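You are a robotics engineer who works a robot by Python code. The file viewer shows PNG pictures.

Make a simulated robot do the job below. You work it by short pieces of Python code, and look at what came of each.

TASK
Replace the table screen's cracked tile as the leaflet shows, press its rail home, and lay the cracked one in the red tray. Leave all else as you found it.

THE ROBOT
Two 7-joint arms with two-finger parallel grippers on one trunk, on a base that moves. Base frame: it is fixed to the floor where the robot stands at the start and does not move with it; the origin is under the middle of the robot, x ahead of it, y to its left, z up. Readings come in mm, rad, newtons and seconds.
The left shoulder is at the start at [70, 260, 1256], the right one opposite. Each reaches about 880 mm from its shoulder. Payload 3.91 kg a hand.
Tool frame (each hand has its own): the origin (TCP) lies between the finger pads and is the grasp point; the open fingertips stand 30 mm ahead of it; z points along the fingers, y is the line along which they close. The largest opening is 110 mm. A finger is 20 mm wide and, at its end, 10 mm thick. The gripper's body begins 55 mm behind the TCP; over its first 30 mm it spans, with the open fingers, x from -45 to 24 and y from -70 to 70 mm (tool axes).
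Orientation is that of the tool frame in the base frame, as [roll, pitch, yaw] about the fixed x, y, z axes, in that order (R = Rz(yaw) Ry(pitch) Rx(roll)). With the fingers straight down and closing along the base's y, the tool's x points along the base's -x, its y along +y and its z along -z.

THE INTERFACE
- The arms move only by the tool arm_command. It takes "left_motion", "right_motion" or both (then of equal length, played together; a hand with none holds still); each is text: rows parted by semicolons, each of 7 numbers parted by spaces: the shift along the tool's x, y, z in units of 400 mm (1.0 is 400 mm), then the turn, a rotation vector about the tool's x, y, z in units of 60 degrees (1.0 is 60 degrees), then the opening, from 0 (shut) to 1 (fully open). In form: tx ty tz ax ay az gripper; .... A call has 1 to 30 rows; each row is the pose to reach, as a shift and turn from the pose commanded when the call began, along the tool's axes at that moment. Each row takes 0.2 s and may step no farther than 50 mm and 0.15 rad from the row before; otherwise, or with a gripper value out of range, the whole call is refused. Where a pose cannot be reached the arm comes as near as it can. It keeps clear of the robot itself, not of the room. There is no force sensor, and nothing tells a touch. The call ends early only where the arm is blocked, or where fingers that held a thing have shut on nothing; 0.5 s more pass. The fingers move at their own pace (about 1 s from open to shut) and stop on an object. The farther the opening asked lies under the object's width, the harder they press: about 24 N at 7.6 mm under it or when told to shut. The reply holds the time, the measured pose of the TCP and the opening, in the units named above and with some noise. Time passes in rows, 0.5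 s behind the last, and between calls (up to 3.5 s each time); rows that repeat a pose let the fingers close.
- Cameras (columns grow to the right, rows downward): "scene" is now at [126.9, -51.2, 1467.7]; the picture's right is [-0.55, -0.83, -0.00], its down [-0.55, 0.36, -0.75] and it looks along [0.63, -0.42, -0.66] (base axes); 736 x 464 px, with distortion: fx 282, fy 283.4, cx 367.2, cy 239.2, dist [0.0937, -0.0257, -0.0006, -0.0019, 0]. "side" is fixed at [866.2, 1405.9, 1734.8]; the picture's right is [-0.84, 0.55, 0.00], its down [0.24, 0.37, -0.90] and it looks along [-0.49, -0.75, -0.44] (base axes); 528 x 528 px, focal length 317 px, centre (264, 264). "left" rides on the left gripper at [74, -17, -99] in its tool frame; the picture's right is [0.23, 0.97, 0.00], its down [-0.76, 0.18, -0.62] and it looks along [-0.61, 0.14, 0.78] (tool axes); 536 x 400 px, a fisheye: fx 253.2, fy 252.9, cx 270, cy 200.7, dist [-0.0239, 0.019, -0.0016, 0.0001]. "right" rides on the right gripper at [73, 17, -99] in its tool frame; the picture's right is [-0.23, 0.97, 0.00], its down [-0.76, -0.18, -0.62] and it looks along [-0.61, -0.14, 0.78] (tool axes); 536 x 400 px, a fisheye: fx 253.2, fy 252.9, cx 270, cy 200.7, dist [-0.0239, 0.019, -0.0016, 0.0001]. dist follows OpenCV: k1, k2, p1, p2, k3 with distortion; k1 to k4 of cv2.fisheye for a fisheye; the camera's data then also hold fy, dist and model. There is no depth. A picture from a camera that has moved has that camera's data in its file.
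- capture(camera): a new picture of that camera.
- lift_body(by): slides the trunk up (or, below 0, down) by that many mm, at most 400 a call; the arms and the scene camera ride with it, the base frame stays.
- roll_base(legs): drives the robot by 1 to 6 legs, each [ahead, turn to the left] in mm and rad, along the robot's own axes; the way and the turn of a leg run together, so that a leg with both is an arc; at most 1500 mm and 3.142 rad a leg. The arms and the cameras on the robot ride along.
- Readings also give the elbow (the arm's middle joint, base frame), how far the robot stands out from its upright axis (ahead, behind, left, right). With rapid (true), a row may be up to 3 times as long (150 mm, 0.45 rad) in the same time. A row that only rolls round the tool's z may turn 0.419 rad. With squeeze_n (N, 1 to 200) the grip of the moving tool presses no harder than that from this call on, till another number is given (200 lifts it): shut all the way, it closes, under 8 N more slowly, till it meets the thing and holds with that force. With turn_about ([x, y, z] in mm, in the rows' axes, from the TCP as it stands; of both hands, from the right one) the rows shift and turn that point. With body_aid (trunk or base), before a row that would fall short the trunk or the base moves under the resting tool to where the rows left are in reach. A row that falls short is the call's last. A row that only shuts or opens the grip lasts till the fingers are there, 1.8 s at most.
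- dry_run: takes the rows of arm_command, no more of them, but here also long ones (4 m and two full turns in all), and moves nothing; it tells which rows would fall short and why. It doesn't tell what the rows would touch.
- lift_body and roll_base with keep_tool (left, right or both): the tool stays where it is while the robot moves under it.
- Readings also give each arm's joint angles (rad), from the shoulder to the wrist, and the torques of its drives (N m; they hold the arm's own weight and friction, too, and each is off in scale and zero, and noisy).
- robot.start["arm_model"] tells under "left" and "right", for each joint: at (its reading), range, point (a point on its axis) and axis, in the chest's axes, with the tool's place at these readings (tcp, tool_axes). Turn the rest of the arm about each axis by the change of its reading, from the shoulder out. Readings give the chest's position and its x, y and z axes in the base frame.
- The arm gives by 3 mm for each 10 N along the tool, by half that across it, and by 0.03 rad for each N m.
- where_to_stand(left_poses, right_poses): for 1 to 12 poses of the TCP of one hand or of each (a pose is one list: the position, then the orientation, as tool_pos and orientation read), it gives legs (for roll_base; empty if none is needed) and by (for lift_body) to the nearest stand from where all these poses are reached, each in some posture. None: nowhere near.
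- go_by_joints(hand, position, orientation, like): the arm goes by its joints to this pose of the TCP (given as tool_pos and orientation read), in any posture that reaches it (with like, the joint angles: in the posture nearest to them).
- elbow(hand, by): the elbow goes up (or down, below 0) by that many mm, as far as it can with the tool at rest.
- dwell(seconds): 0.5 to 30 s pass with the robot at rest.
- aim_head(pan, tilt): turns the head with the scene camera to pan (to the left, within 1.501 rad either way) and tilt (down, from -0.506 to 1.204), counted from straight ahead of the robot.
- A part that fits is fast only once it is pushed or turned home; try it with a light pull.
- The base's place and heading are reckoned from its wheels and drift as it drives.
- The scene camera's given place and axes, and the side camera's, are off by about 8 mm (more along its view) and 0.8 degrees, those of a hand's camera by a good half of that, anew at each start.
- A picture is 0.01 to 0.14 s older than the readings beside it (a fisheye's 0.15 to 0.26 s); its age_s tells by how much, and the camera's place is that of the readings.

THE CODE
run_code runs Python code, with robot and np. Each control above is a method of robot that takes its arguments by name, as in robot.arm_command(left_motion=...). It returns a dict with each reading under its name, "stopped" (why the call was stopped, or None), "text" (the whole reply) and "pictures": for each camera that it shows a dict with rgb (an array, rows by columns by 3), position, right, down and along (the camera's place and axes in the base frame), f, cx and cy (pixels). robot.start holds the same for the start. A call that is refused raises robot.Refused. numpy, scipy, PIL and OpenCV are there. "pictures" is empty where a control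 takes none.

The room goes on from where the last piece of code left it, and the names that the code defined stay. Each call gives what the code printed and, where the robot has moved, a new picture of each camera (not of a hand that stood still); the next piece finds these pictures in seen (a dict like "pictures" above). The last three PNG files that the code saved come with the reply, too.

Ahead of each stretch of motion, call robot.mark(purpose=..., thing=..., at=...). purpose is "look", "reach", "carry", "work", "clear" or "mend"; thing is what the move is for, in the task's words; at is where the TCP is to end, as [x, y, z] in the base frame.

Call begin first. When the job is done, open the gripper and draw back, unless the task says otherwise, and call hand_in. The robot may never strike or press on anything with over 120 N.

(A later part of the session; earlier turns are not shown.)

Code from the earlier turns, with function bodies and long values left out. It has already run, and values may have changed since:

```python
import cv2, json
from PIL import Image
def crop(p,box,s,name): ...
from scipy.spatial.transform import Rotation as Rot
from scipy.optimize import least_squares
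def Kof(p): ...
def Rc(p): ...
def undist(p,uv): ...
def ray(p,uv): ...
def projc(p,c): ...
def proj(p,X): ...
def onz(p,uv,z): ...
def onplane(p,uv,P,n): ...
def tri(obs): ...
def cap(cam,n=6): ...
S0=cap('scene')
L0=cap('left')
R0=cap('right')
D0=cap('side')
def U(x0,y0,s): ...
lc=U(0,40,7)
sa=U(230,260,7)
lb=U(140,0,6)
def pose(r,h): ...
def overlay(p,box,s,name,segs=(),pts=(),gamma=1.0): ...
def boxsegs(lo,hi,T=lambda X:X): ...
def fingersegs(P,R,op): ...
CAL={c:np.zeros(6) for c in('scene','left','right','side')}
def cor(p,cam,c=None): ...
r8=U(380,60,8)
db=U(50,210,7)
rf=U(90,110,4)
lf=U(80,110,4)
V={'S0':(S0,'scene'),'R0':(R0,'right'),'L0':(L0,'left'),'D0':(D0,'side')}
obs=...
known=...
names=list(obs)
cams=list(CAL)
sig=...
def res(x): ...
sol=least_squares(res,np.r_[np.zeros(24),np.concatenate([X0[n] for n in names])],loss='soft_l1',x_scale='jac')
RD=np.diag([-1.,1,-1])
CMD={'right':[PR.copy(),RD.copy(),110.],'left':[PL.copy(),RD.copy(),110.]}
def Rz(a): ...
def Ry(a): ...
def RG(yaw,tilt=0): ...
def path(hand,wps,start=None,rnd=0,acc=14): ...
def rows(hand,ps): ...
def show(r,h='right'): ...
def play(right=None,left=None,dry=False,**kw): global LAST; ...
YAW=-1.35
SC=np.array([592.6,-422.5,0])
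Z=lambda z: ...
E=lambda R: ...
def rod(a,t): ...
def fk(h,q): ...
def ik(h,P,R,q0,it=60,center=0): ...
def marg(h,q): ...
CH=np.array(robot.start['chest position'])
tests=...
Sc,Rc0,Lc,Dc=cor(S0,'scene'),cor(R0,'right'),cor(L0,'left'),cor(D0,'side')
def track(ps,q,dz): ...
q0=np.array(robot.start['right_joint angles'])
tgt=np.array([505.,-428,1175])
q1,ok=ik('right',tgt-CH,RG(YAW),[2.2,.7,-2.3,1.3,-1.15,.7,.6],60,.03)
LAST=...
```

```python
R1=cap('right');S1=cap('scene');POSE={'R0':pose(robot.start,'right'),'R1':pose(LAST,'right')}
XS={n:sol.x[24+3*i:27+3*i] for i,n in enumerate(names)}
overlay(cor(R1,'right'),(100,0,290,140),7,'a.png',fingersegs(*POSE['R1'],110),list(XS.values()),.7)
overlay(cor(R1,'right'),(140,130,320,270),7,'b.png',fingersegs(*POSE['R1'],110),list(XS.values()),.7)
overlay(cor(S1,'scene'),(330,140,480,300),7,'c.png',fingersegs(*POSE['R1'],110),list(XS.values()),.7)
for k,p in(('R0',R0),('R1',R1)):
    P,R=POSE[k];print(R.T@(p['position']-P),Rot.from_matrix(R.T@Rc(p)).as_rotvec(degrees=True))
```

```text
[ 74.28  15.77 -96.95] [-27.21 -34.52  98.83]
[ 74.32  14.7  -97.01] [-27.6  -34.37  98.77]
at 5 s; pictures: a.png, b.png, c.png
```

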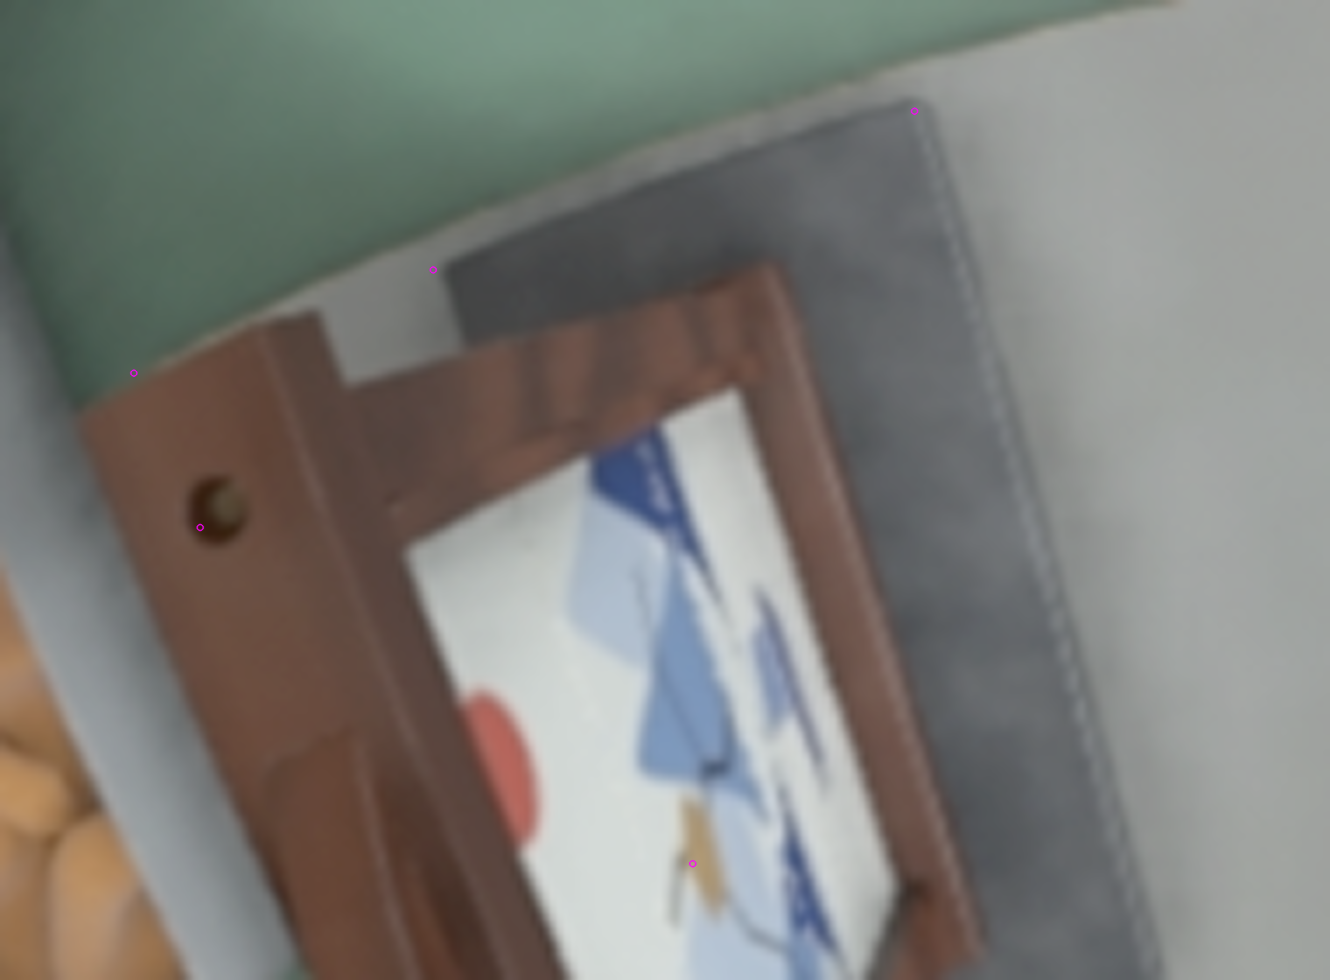

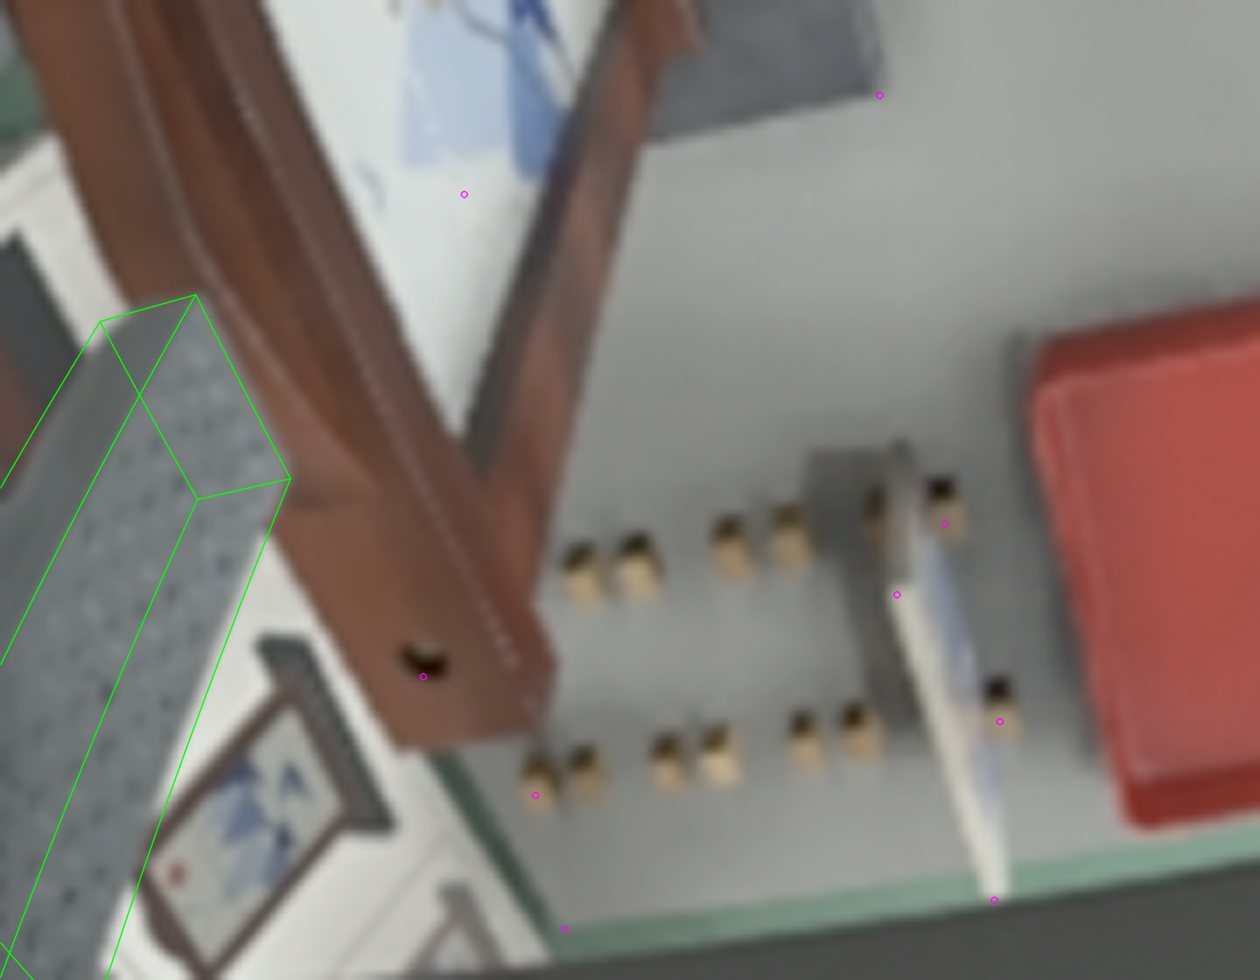

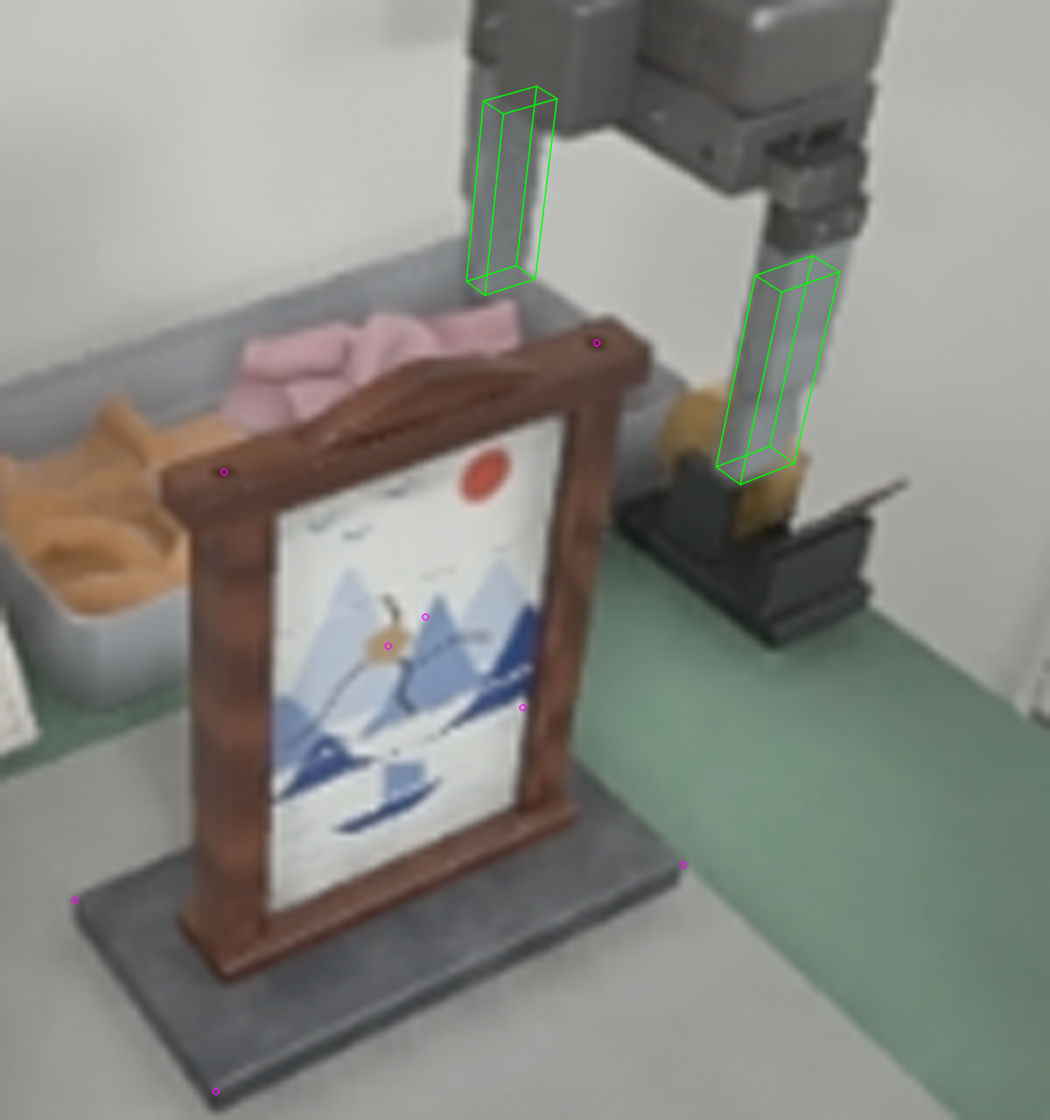

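```python
SC=np.array([591.8,-423.5,0])
pr=path('right',[(SC+[-15,0,1160],None,58,35),(SC+Z(1138),None,55,20)],rnd=8)
pl=path('left',[([490,190,1125],Rz(22)@RD,None,35)])
play(pr,pl,dry=True)
r=play(pr,pl)
R2=cap('right');S2=cap('scene');POSE['R2']=pose(r,'right')
P,R=POSE['R2'];print(R.T@(R2['position']-P),Rot.from_matrix(R.T@Rc(R2)).as_rotvec(degrees=True))
overlay(cor(R2,'right'),(150,0,320,140),7,'a.png',fingersegs(*POSE['R2'],r['right_opening']),list(XS.values()),.7)
overlay(cor(R2,'right'),(190,130,370,270),7,'b.png',fingersegs(*POSE['R2'],r['right_opening']),list(XS.values()),.7)
crop(S2,(130,140,350,310),6,'c.png')
```

```text
9 rows: every row is in reach
t 7.7 stopped None right [ 590.9 -423.4 1138.8] err [-0.9  0.1  0.8] rot err deg [-0.06 -0.2  -0.15] open 55.4
  q [2.217, 0.586, -2.443, 1.316, -1.244, 0.625, 0.625] tau [23.83, -5.56, 4.85, -3.15, -0.1, -0.02, 0.01] elbow [345.5, -455.1, 1433.3] chest [-0.3, -0.7, 1256.0]
t 7.7 stopped None left [ 488.9  190.6 1123.9] err [-1.1  0.6 -1.1] rot err deg [-0.11  0.02  0.04] open 109.9
  q [2.318, 0.361, -2.276, 1.969, -0.941, 0.492, -2.812] tau [15.92, -0.52, 5.94, -3.34, 0.2, 0.21, 0.16] elbow [347.9, 374.5, 1486.1] chest [-0.3, -0.7, 1256.0]
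[ 73.35  16.04 -96.68] [-27.53 -34.34  98.78]
at 8 s; pictures: scene, right, left, side, a.png, b.png, c.png
```

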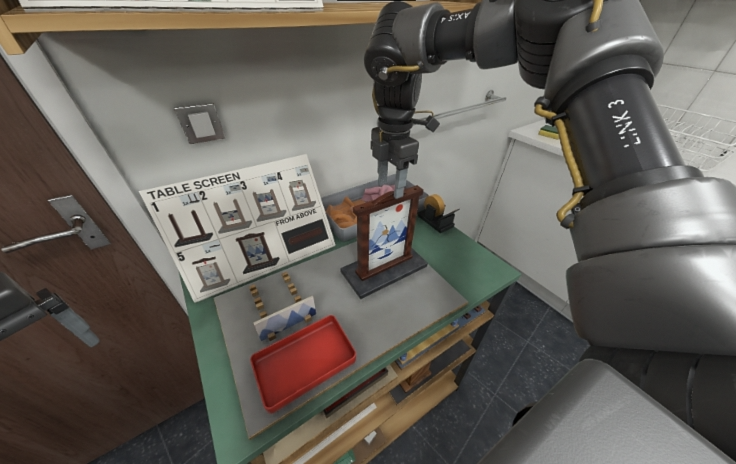

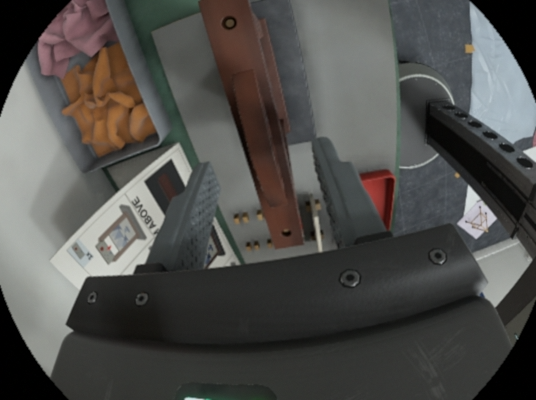

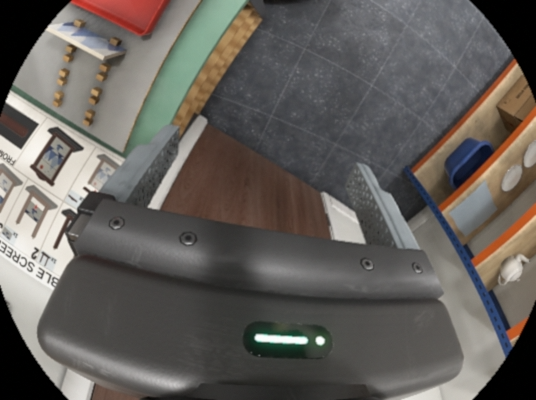

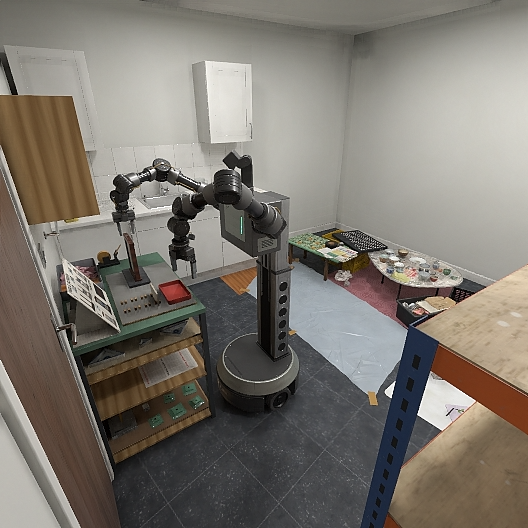

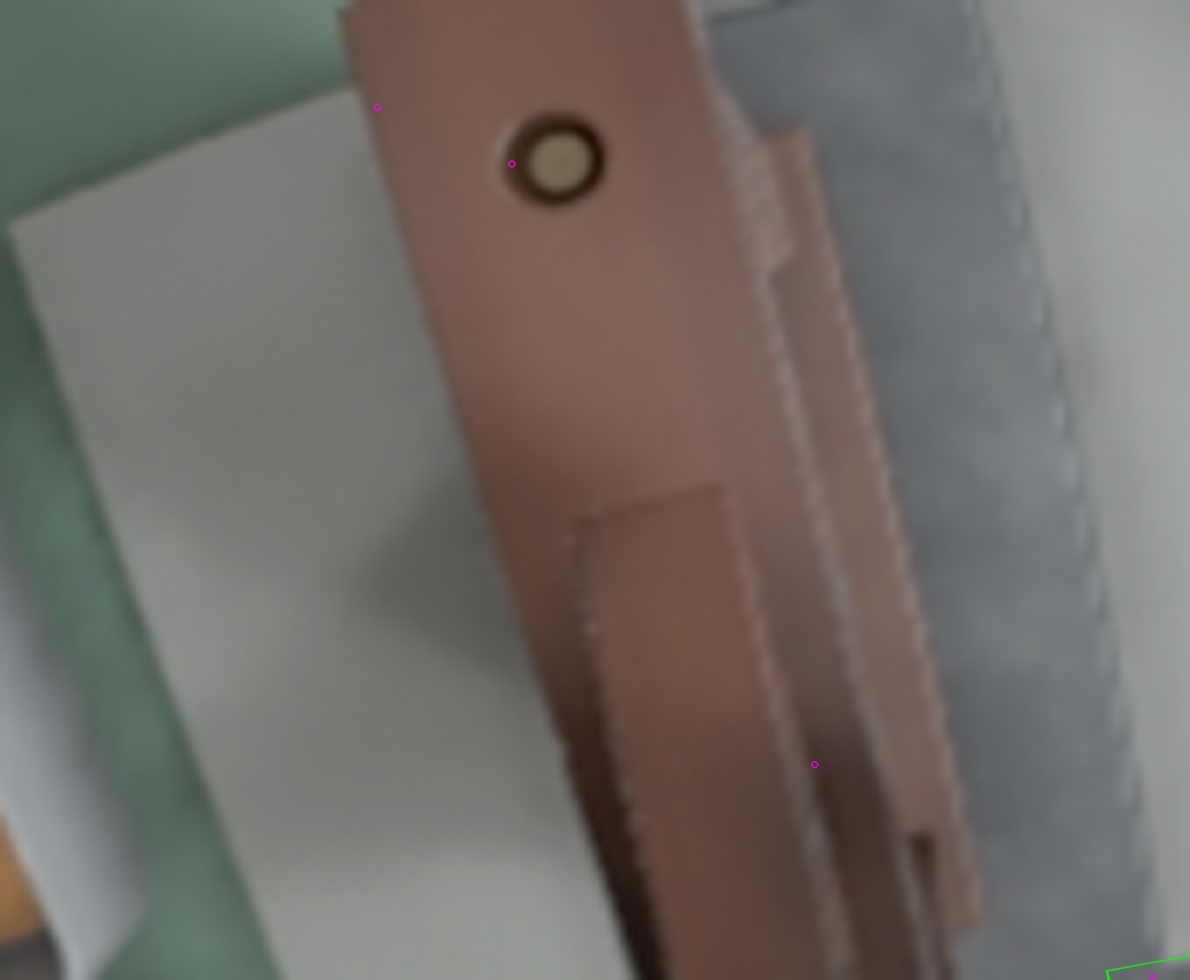

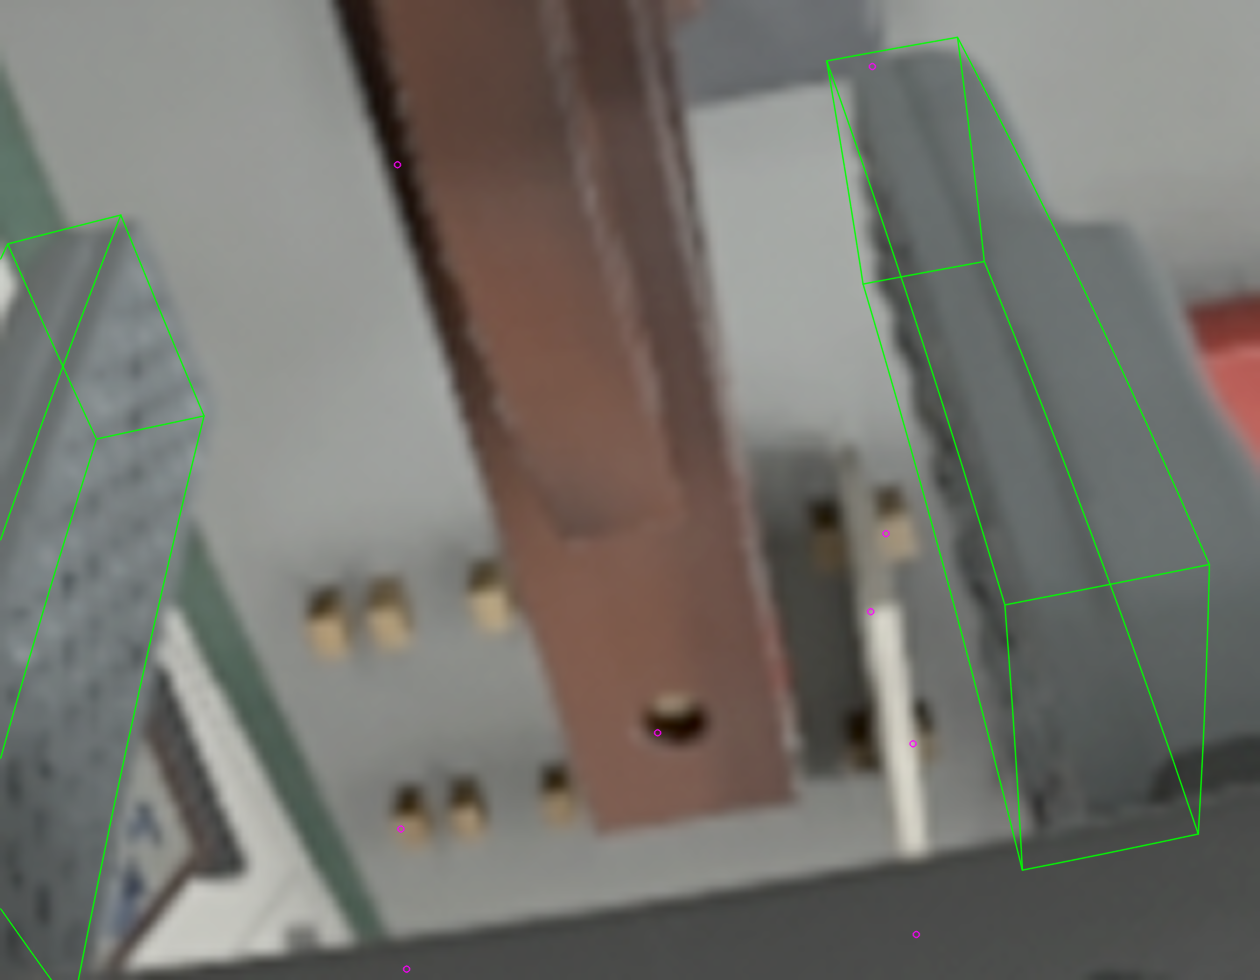

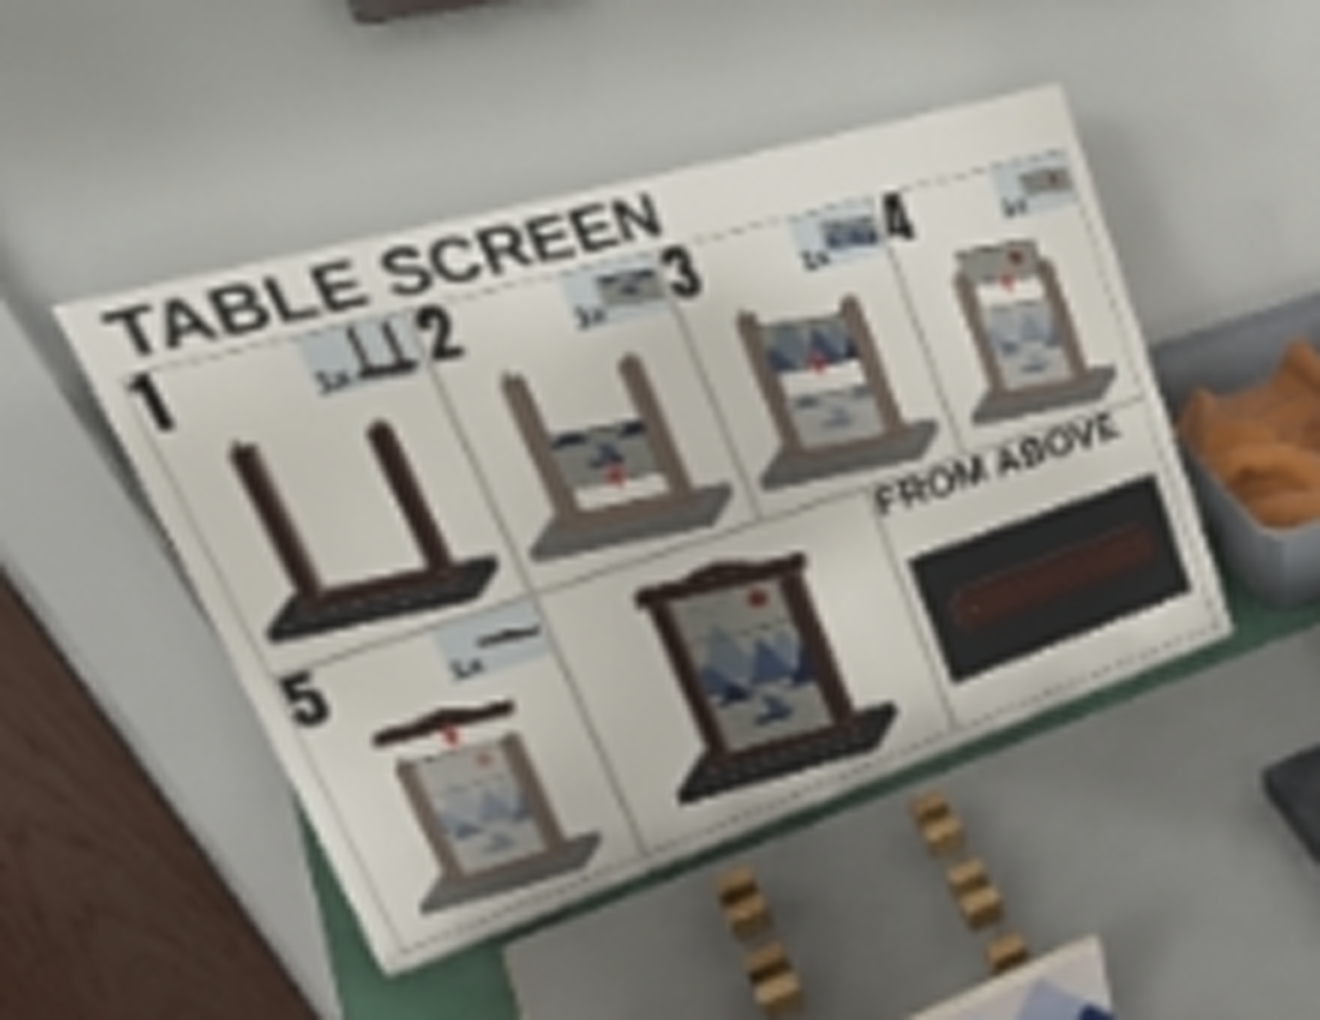

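```python
L2=cap('left');POSE['L2']=pose(r,'left');POSE['L0']=pose(robot.start,'left')
V.update(R1=(R1,'right'),R2=(R2,'right'))
a1=U(100,0,7);b1=U(140,130,7);a2=U(150,0,7);b2=U(190,130,7)
def add(v,**k):
    for n,uv in k.items(): obs.setdefault(n,{})[v]=uv
obs['p0L']=obs.pop('pFL');obs['p0R']=obs.pop('pFR');obs['p7L']=obs.pop('pBL')
add('R1',hR=a1(217,510),rBR=a1(75,415),rFR=a1(257,325),uFR=a1(318,312),bFR=a1(915,98),bBR=a1(443,267),chip=a1(701,855),hL=b1(424,662),rBL=b1(399,750),rFL=b1(540,733),uFL=b1(558,665),bFL=b1(878,93),spR=b1(902,588),p0R=b1(947,525),p0L=b1(1002,722),
 p2R=b1(790,548),p3R=b1(733,557),p4R=b1(640,575),p5R=b1(585,585),p2L=b1(862,740),p3L=b1(807,750),p4L=b1(720,765),p5L=b1(670,770),p6L=b1(588,782),p7L=b1(540,793))
add('R2',hR=a2(554,160),mBR=a2(10,222),hL=b2(676,718),rBL=b2(596,835),rFL=b2(798,802),spR=b2(884,607),p0R=b2(897,538),p5R=b2(491,608),p6R=b2(390,625),p7R=b2(330,636),p5L=b2(559,806),p6L=b2(468,818),p7L=b2(412,828))
add('L0',p2R=lb(250,607),p3R=lb(243,665),p4R=lb(236,757),p2L=lb(533,660),p3L=lb(523,717),p4L=lb(505,807),p5L=lb(494,862),p6L=lb(480,942),rFL=lc(86,697),rBL=lc(113,812),uFL=lc(135,655),uBL=lc(165,770))
del obs['mBR']['R0']
fing=[('R0',[10,55,30],rf(1080,87)),('R0',[10,-55,30],rf(311,250)),('R0',[-10,-55,30],rf(367,360)),('R0',[-10,55,30],rf(1085,212)),
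('R2',[10,-27.6,30],b2(131,218)),('R2',[-10,-27.6,30],b2(213,420)),('R2',[10,27.6,30],b2(841,65)),
('L0',[10,55,30],lf(1105,209)),('L0',[-10,55,30],lf(1059,303)),('L0',[10,-55,30],lf(396,66))]
def mount(keys,pics):
    t=np.mean([POSE[k][1].T@(p['position']-POSE[k][0]) for k,p in zip(keys,pics)],0)
    return t,Rot.from_matrix([POSE[k][1].T@Rc(p) for k,p in zip(keys,pics)]).mean().as_matrix()
MT={'right':mount(['R0','R1','R2'],[R0,R1,R2]),'left':mount(['L0','L2'],[L0,L2])}
def toolof(p,h='right'):
    t,M=MT[h];R=Rc(p)@M.T;return p['position']-R@t,R
par0=dict(sx=591,sy=-423,syaw=-1.3,zt=1085,hd=79,rl=97,rw=14,rh=16,bl=120,bw=60,zb=845,kx=566,ky=-112,kyaw=-1.3,kp=50,kg=10,ks=45,kz=844,zm=829,zs=900)
def model(n,p):
    S=lambda x,y,z:np.array([p['sx'],p['sy'],0])+Rz(p['syaw'])@[x,y,z]
    sy=1 if n[-1]=='L' else -1;sx=1 if n[1]=='B' else -1
    if n[0]=='h':return S(0,sy*p['hd'],p['zt'])
    if n[0]=='r':return S(sx*p['rw'],sy*p['rl'],p['zt'])
    if n[0]=='u':return S(sx*p['rw'],sy*p['rl'],p['zt']-p['rh'])
    if n[0]=='b':return S(sx*p['bw'],sy*p['bl'],p['zb'])
    if n[0]=='p':
        i=int(n[1]);return np.array([p['kx'],p['ky'],0])+Rz(p['kyaw'])@[i//2*p['kp']+(i%2*2-1)*p['kg'],sy*p['ks'],p['kz']]
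def BA():
    global PAR,FX,VC
    free=[n for n in obs if model(n,par0) is None];vs=list(V);pk=list(par0)
    x0=np.r_[np.concatenate([CAL[c] for c in cams]),np.zeros(6*len(vs)),[par0[k] for k in pk],np.concatenate([tri([(cor(*V[v]),uv) for v,uv in obs[n].items()])[0] for n in free])]
    def un(x):
        C={c:x[6*i:6*i+6] for i,c in enumerate(cams)};o=24;D={v:x[o+6*i:o+6*i+6] for i,v in enumerate(vs)};o+=6*len(vs)
        p=dict(zip(pk,x[o:o+len(pk)]));o+=len(pk);return C,D,p,{n:x[o+3*i:o+3*i+3] for i,n in enumerate(free)}
    byv={v:[n for n in obs if v in obs[n]] for v in vs};uvs={v:np.array([obs[n][v] for n in byv[v]]) for v in vs}
    FP=[(v,toolof(*V[v])[0]+toolof(*V[v])[1]@X,uv) for v,X,uv in fing]+known[-2:]
    def res(x):
        C,D,p,X=un(x);W={v:cor(V[v][0],V[v][1],C[V[v][1]]+D[v]) for v in vs};r=[]
        X=dict(X);X.update({n:model(n,p) for n in obs if n not in X})
        for c in cams:r+=list(C[c]/sig[c])
        for v in vs:r+=list(D[v]/[.3,.3,.3,.001,.001,.001])
        for v in vs:r+=list(((proj(W[v],[X[n] for n in byv[v]])-uvs[v])/.5).ravel())
        for v,P,uv in FP:r+=list((proj(W[v],P)[0]-uv)/.7)
        for n in X:
            if n[0]=='m':r.append((X[n][2]-p['zm'])/.2)
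            if n[:2]=='sp':r.append((X[n][2]-p['zs'])/.2)
        return np.array(r)
    s=least_squares(res,x0,loss='soft_l1',x_scale='jac',max_nfev=25);sd=np.sqrt(np.diag(np.linalg.pinv(s.jac.T@s.jac)))
    C,VC,PAR,FX=un(s.x);CAL.update(C);_,_,ps,_=un(sd)
    for c in cams:print(c,C[c][:3],np.degrees(C[c][3:]))
    print({k:(round(float(PAR[k]),2),round(float(ps[k]),2)) for k in pk});print(FX);print('rms',np.sqrt(np.mean(s.fun**2)),np.abs(s.fun).max())
BA()
for p in(R1,R2):
    P,R=toolof(p);print(P,np.degrees(Rot.from_matrix(R@RG(YAW).T).as_rotvec()))
```

```text
scene [-1.82 -1.91  7.22] [-0.08  0.2  -0.81]
left [ 2.71  5.43 -2.28] [ 0.13 -0.17  0.14]
right [ 4.08 -0.02  9.39] [0.15 0.66 0.32]
side [-1.94 -3.33  0.63] [0.15 0.01 0.02]
{'sx': (590.63, 0.38), 'sy': (-423.03, 0.42), 'syaw': (-1.79, 0.13), 'zt': (1084.7, 0.69), 'hd': (78.45, 0.4), 'rl': (96.35, 0.39), 'rw': (12.32, 0.2), 'rh': (15.04, 0.55), 'bl': (118.19, 0.47), 'bw': (58.06, 0.42), 'zb': (845.77, 1.4), 'kx': (564.44, 0.76), 'ky': (-113.34, 0.69), 'kyaw': (-1.78, 0.21), 'kp': (49.77, 0.24), 'kg': (9.48, 0.22), 'ks': (44.57, 0.25), 'kz': (844.53, 1.42), 'zm': (830.39, 1.91), 'zs': (900.48, 1.29)}
{'chip': array([ 587.89, -415.  ,  982.05]), 'spL': array([566.99, -43.73, 900.49]), 'spR': array([ 562.47, -182.69,  900.47]), 'mFL': array([390.31,  29.26, 830.38]), 'mFR': array([ 373.35, -543.99,  830.38]), 'mBL': array([754.36,  20.05, 830.39]), 'mBR': array([ 739.03, -556.44,  830.39])}
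rms 0.6095962895869027 2.500823578883943
[ 504.97 -428.4  1175.01] [ 0.14 -0.06 -0.1 ]
[ 590.18 -422.7  1138.6 ] [-0.04 -0.12 -0.11]
at 8 s; pictures: none, as the robot has not moved
```

```python
par0.update(PAR);YAW=-1.72;SC=np.array([591.1,-423.3,0])
ps=path('right',[(SC+Z(1102),RG(YAW),38,18)])
r=play(ps)
def tp(p):
    P,R=toolof(p);print('tool by camera',P,np.degrees(Rot.from_matrix(R@RG(YAW).T).as_rotvec()))
R3=cap('right');tp(R3);POSE['R3']=pose(r,'right')
ST=lambda X:np.array([PAR['sx'],PAR['sy'],0])+Rz(PAR['syaw'])@np.array(X,float)
railsegs=boxsegs([-12.3,-96.3,1069.6],[12.3,96.3,1084.7],ST)
overlay(cor(R3,'right'),(150,0,400,270),4,'a.png',fingersegs(*toolof(R3),r['right_opening'])+railsegs,[],.7)
```

```text
t 9.0 stopped None right [ 588.3 -423.2 1102.9] err [-2.8  0.1  0.9] rot err deg [-0.06 -0.15  0.22] open 37.9
  q [2.145, 0.627, -2.384, 1.349, -1.232, 0.541, 0.653] tau [23.2, -6.07, 5.59, -2.94, 0.01, 0.08, -0.04] elbow [349.0, -466.6, 1410.2] chest [-0.5, -0.8, 1255.3]
tool by camera [ 588.8  -423.6  1105.07] [ 0.15 -0.19  0.18]
at 9 s; pictures: scene, right, side, a.png
```

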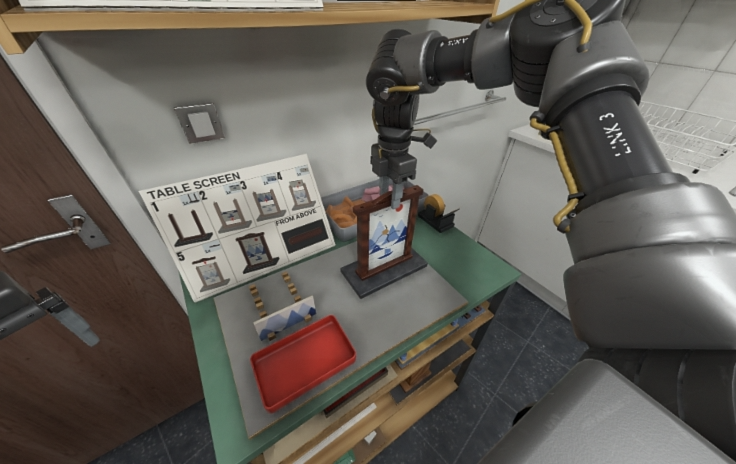

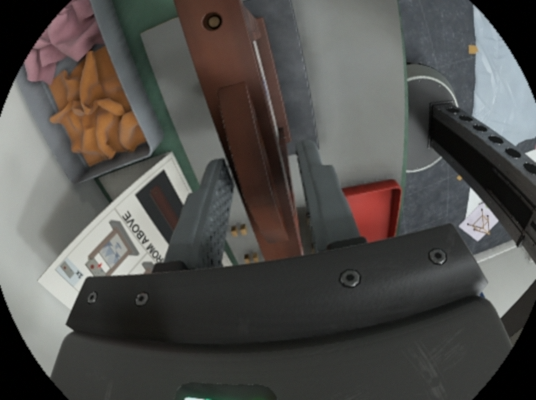

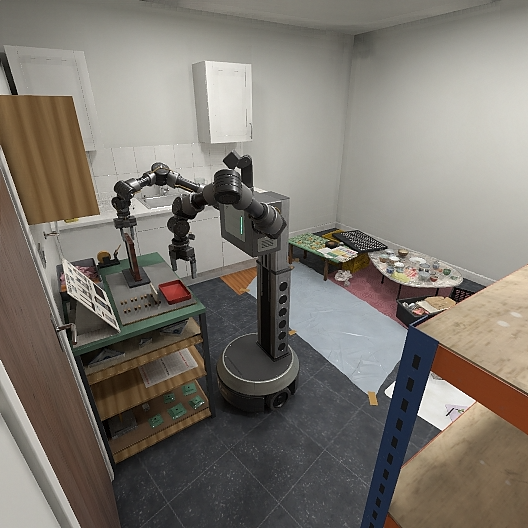

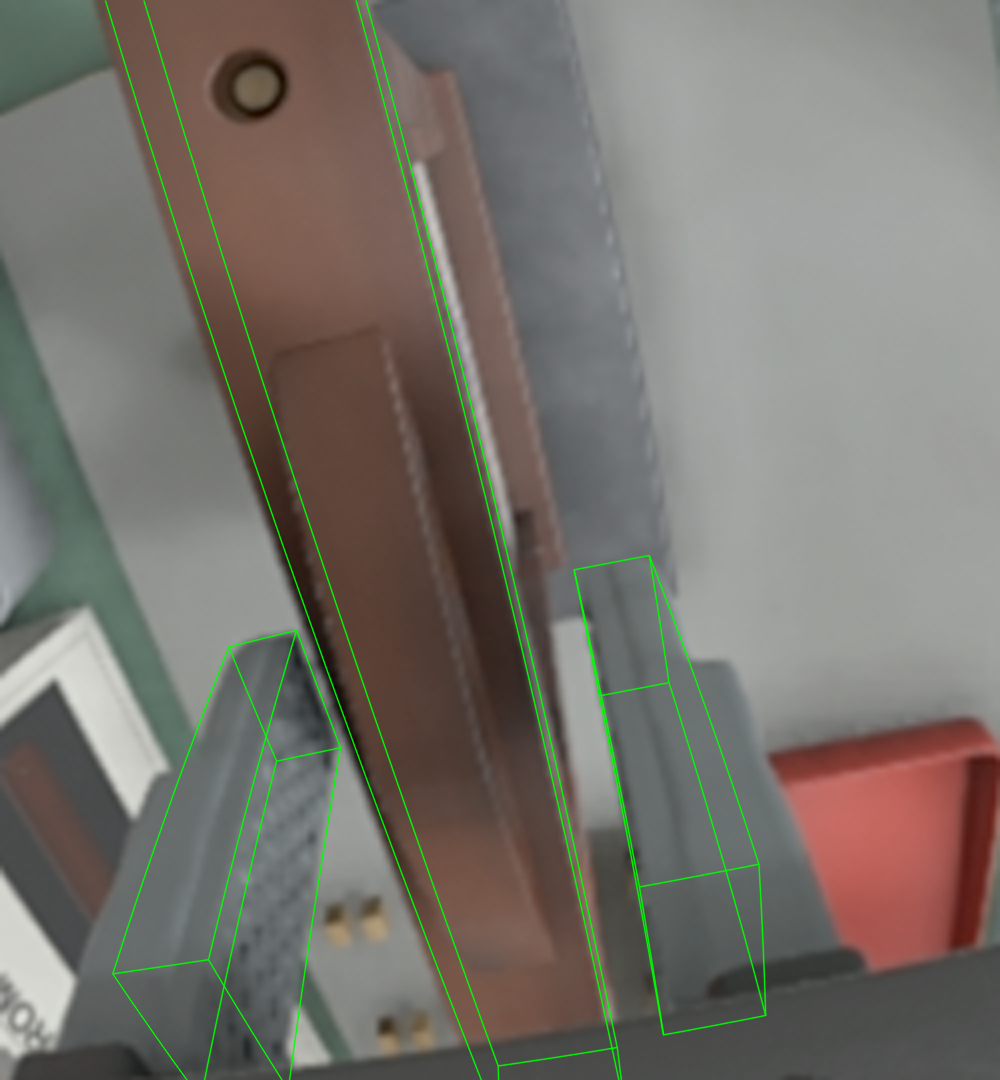

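```python
for p in(r['pictures'].get('right'),R3,seen['right'],cap('right',1)):
    if p: tp(p)
for rr in(robot.start,r):
    print(fk('right',rr['right_joint angles'])[0]+rr['chest position'],rr['right_tool_pos'])
def topview(p,z,xr=(-30,30),yr=(-110,110),s=6,T=None,gamma=.7):
    T=T or ST;o=T([0,0,z]);ex=T([1,0,z])-o;ey=T([0,1,z])-o
    xs=np.arange(xr[1]*s,xr[0]*s-1,-1)/s;ys=np.arange(yr[1]*s,yr[0]*s-1,-1)/s
    G=o+xs[:,None,None]*ex+ys[None,:,None]*ey
    uv=proj(p,G.reshape(-1,3)).reshape(len(xs),len(ys),2).astype(np.float32)
    im=cv2.remap((255*(p['rgb']/255.)**gamma).astype(np.uint8),uv[...,0],uv[...,1],cv2.INTER_CUBIC)
    for i,x in enumerate(xs):
        if x%10==0: im[i,::(2 if x==0 else 6)]=(0,255,0)
    for j,y in enumerate(ys):
        if y%10==0: im[::(2 if y==0 else 6),j]=(0,255,0)
    return im
Image.fromarray(np.vstack([topview(cor(p,'right'),1084.7) for p in(R1,R2,R3)])).save('a.png')
```

```text
tool by camera [ 588.8  -423.6  1105.07] [ 0.15 -0.19  0.18]
tool by camera [ 588.8  -423.6  1105.07] [ 0.15 -0.19  0.18]
tool by camera [ 588.8  -423.6  1105.07] [ 0.15 -0.19  0.18]
[ 340.36 -456.47 1200.72] [342.2, -456.1, 1200.3]
[ 589.05 -423.46 1103.41] [588.3, -423.2, 1102.9]
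at 9 s; pictures: a.png
```

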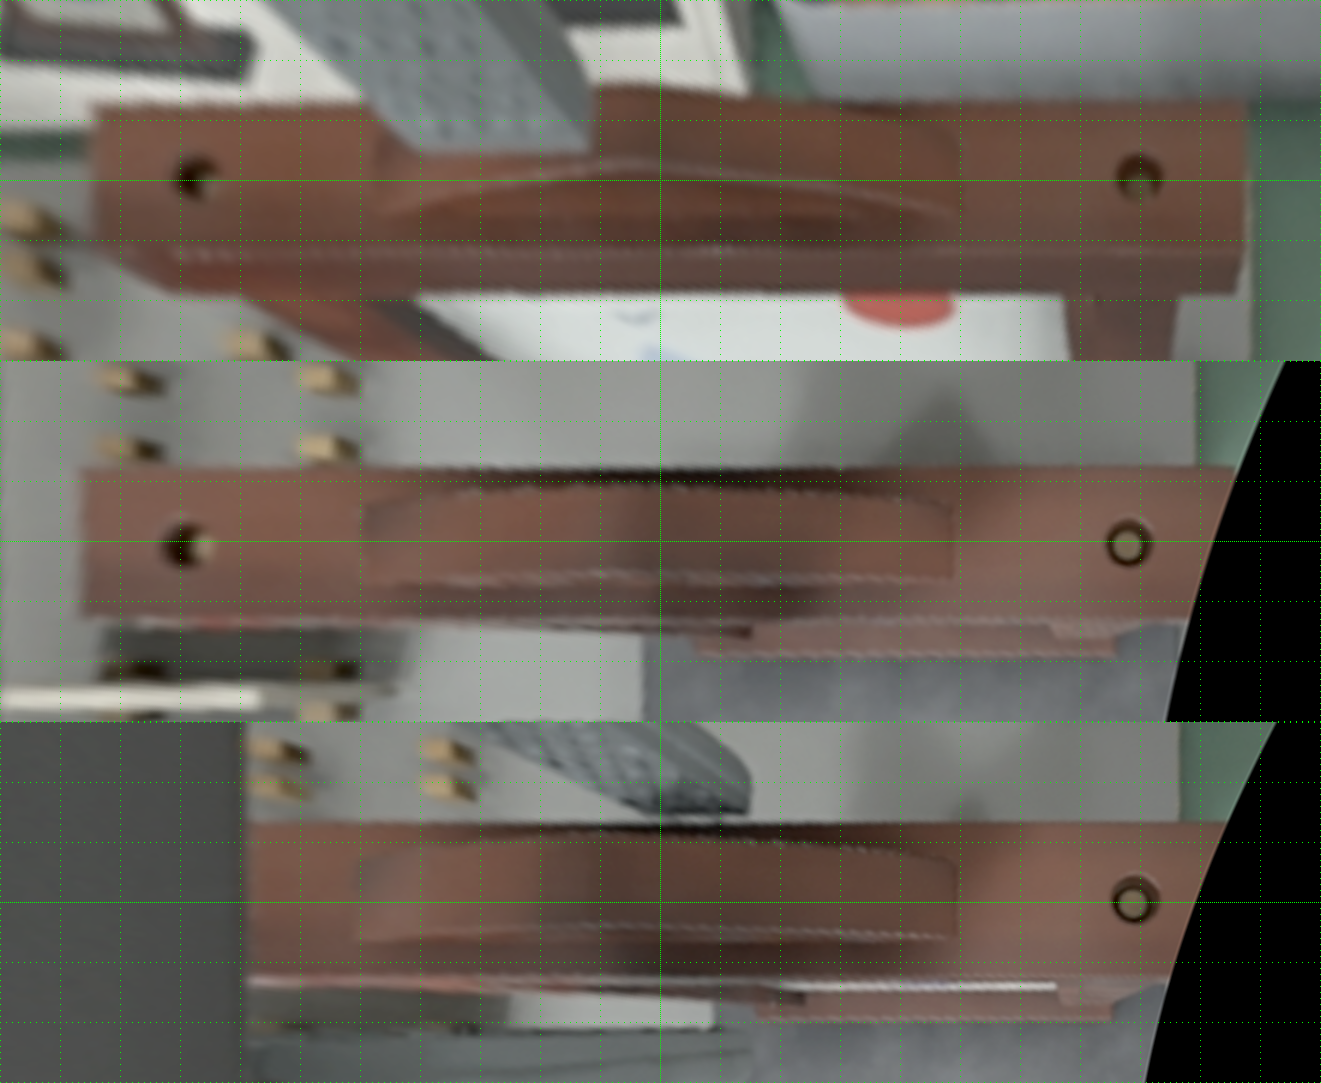

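```python
def incam(p,P,R,h='right'):
    t,M=MT[h];q=dict(p);q['position']=P+R@t;q['right'],q['down'],q['along']=(R@M).T;return cor(q,h)
def best(r,p):
    P1,Ra=pose(r,'right');P2,Rb=toolof(p)
    return .6*P1+.4*P2,Rot.from_matrix([Ra,Rb]).mean().as_matrix()
def toolview(p,d,xr=(-30,30),yr=(-110,110),s=6,gamma=.7):
    # plane d mm ahead of TCP; picture up = base x (tool -y), left = base y (tool -x)
    return topview(incam(p,np.zeros(3),RG(0)),-d,xr,yr,s,lambda X:np.array(X,float),gamma)
def hold(o,n=1): return [[CMD['right'][0],CMD['right'][1],o]]*n
p=CMD['right'][0]+[2,0,0];R=RG(YAW-.1)
r=play([[p,R,33],[p,R,29],[p,R,0]])
R4=cap('right');tp(R4);S4=cap('scene');r4=r;POSE['R4']=pose(r,'right');RAILCMD=list(CMD['right'])
Image.fromarray(np.vstack([toolview(p,18) for p in(R3,R4)])).save('a.png')
crop(S4,(330,140,480,300),6,'b.png')
```

```text
t 10.1 stopped None right [ 592.5 -422.4 1101.1] err [-0.6  0.9 -0.9] rot err deg [ 0.    0.15 -0.2 ] open 25.0
  q [2.138, 0.62, -2.386, 1.333, -1.232, 0.546, 0.653] tau [24.83, -4.82, 5.37, -3.9, 0.24, -0.4, 0.04] elbow [350.3, -463.0, 1409.4] chest [-0.7, -0.5, 1255.4]
tool by camera [ 590.88 -422.49 1103.54] [ 0.11  0.06 -0.2 ]
at 10 s; pictures: scene, right, side, a.png, b.png
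```

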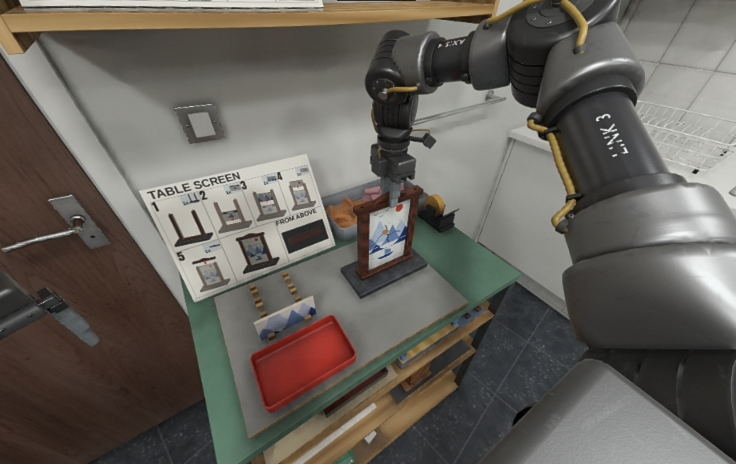

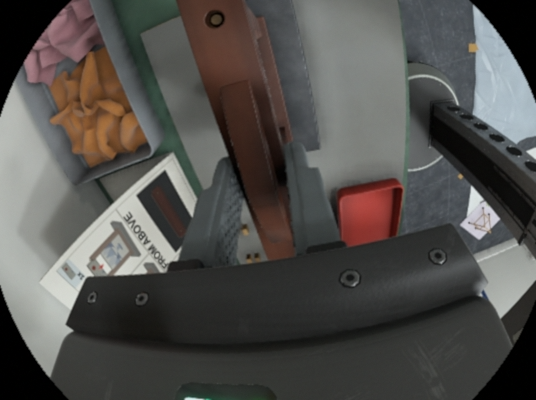

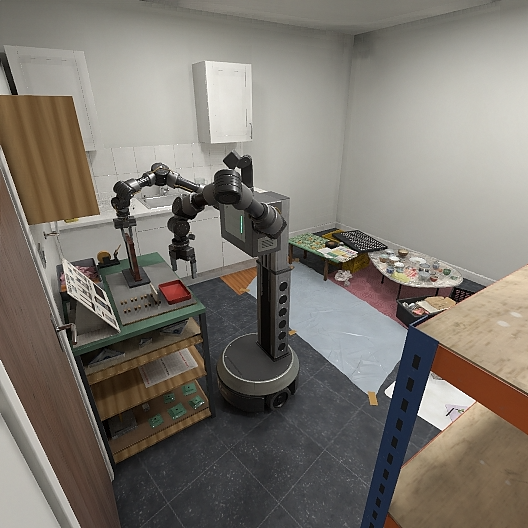

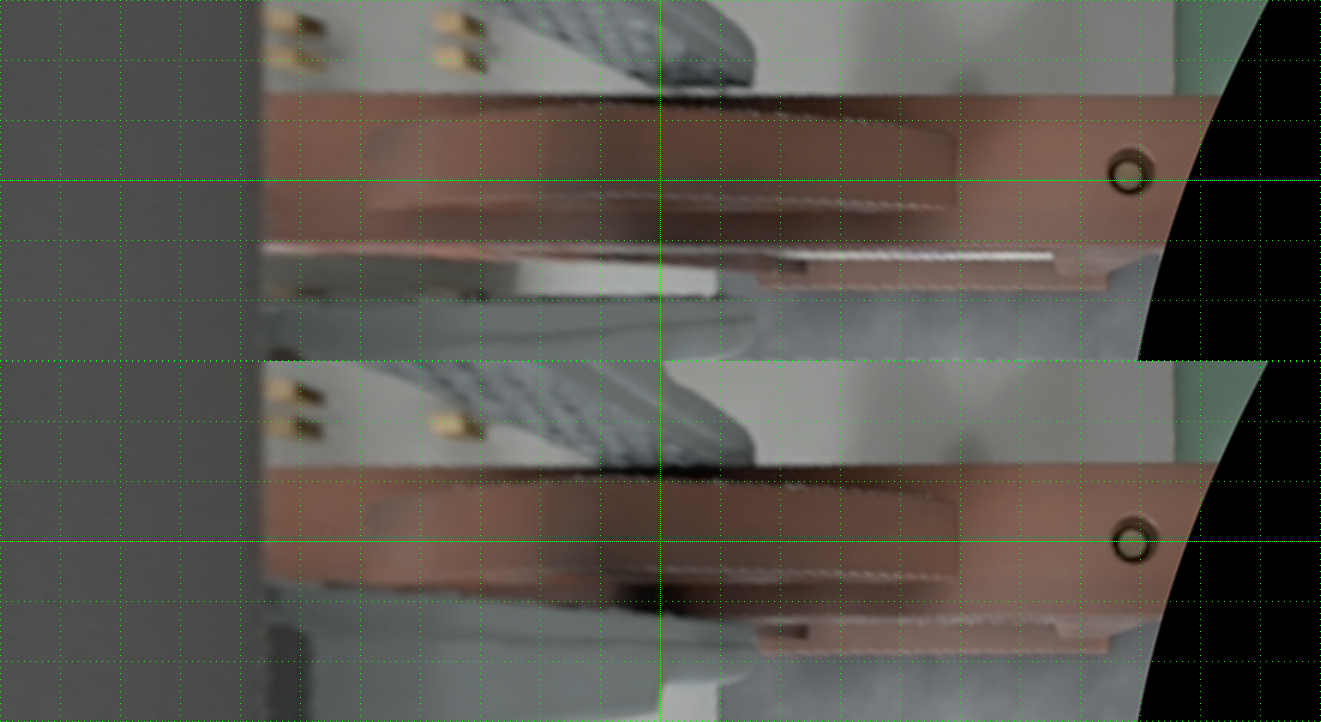

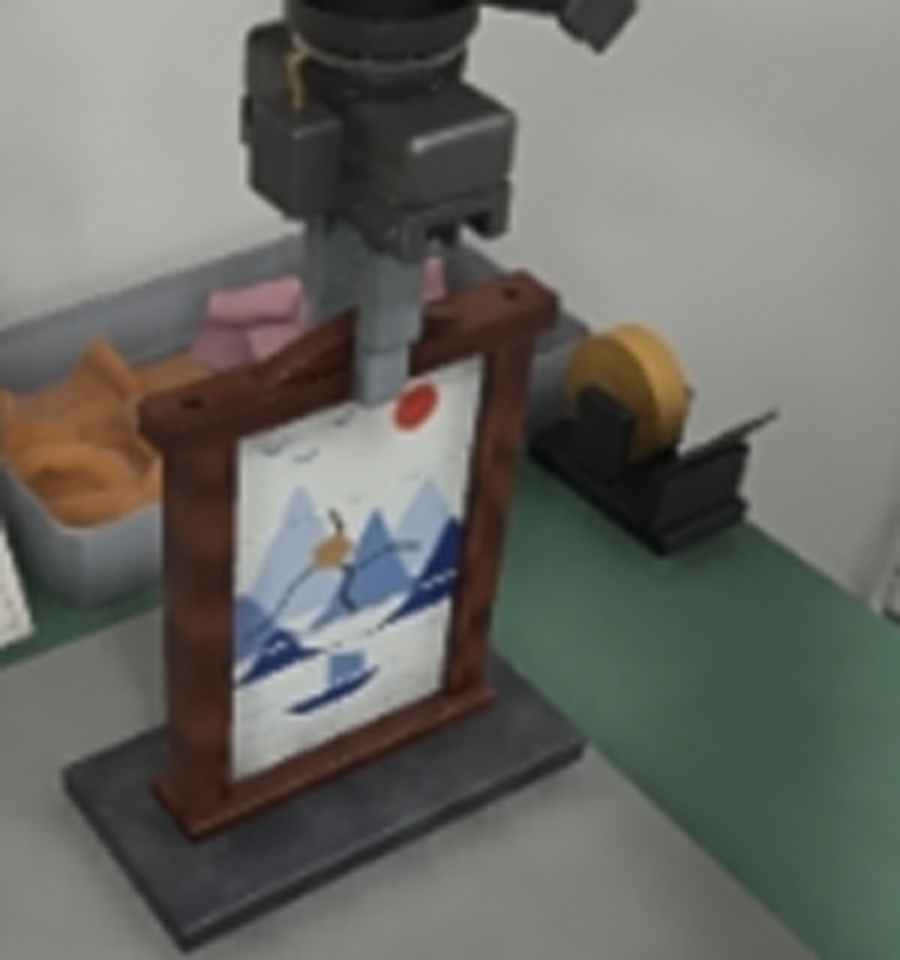

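```python
robot.mark(purpose='work',thing='rail',at=[591,-423,1128])
r=play(path('right',[([591.2,-423.1,1105],RG(YAW),0,2),([590.6,-423,1114],None,0,3)]))
R5=cap('right');tp(R5);S5=cap('scene')
Image.fromarray(np.vstack([toolview(p,18) for p in(R4,R5)])).save('a.png')
def pair(ps,box,s,name,gamma=.75):
    x0,y0,x1,y1=box
    Image.fromarray(np.hstack([cv2.resize((255*(p['rgb'][y0:y1,x0:x1]/255.)**gamma).astype(np.uint8),None,fx=s,fy=s,interpolation=cv2.INTER_CUBIC) for p in ps])).save(name)
pair([S4,S5],(335,160,435,305),7,'b.png')
```

```text
t 11.7 stopped None right [ 591.6 -422.9 1113.4] err [ 1.   0.1 -0.6] rot err deg [-0.   -0.15  0.22] open 25.8
  q [2.161, 0.618, -2.386, 1.332, -1.25, 0.559, 0.637] tau [23.06, -5.9, 4.77, -2.6, -0.9, 0.5, -0.05] elbow [348.6, -461.8, 1416.4] chest [-0.1, -0.8, 1255.4]
tool by camera [ 589.97 -423.8  1114.64] [-0.01 -0.11  0.11]
at 12 s; pictures: scene, right, side, a.png, b.png
```

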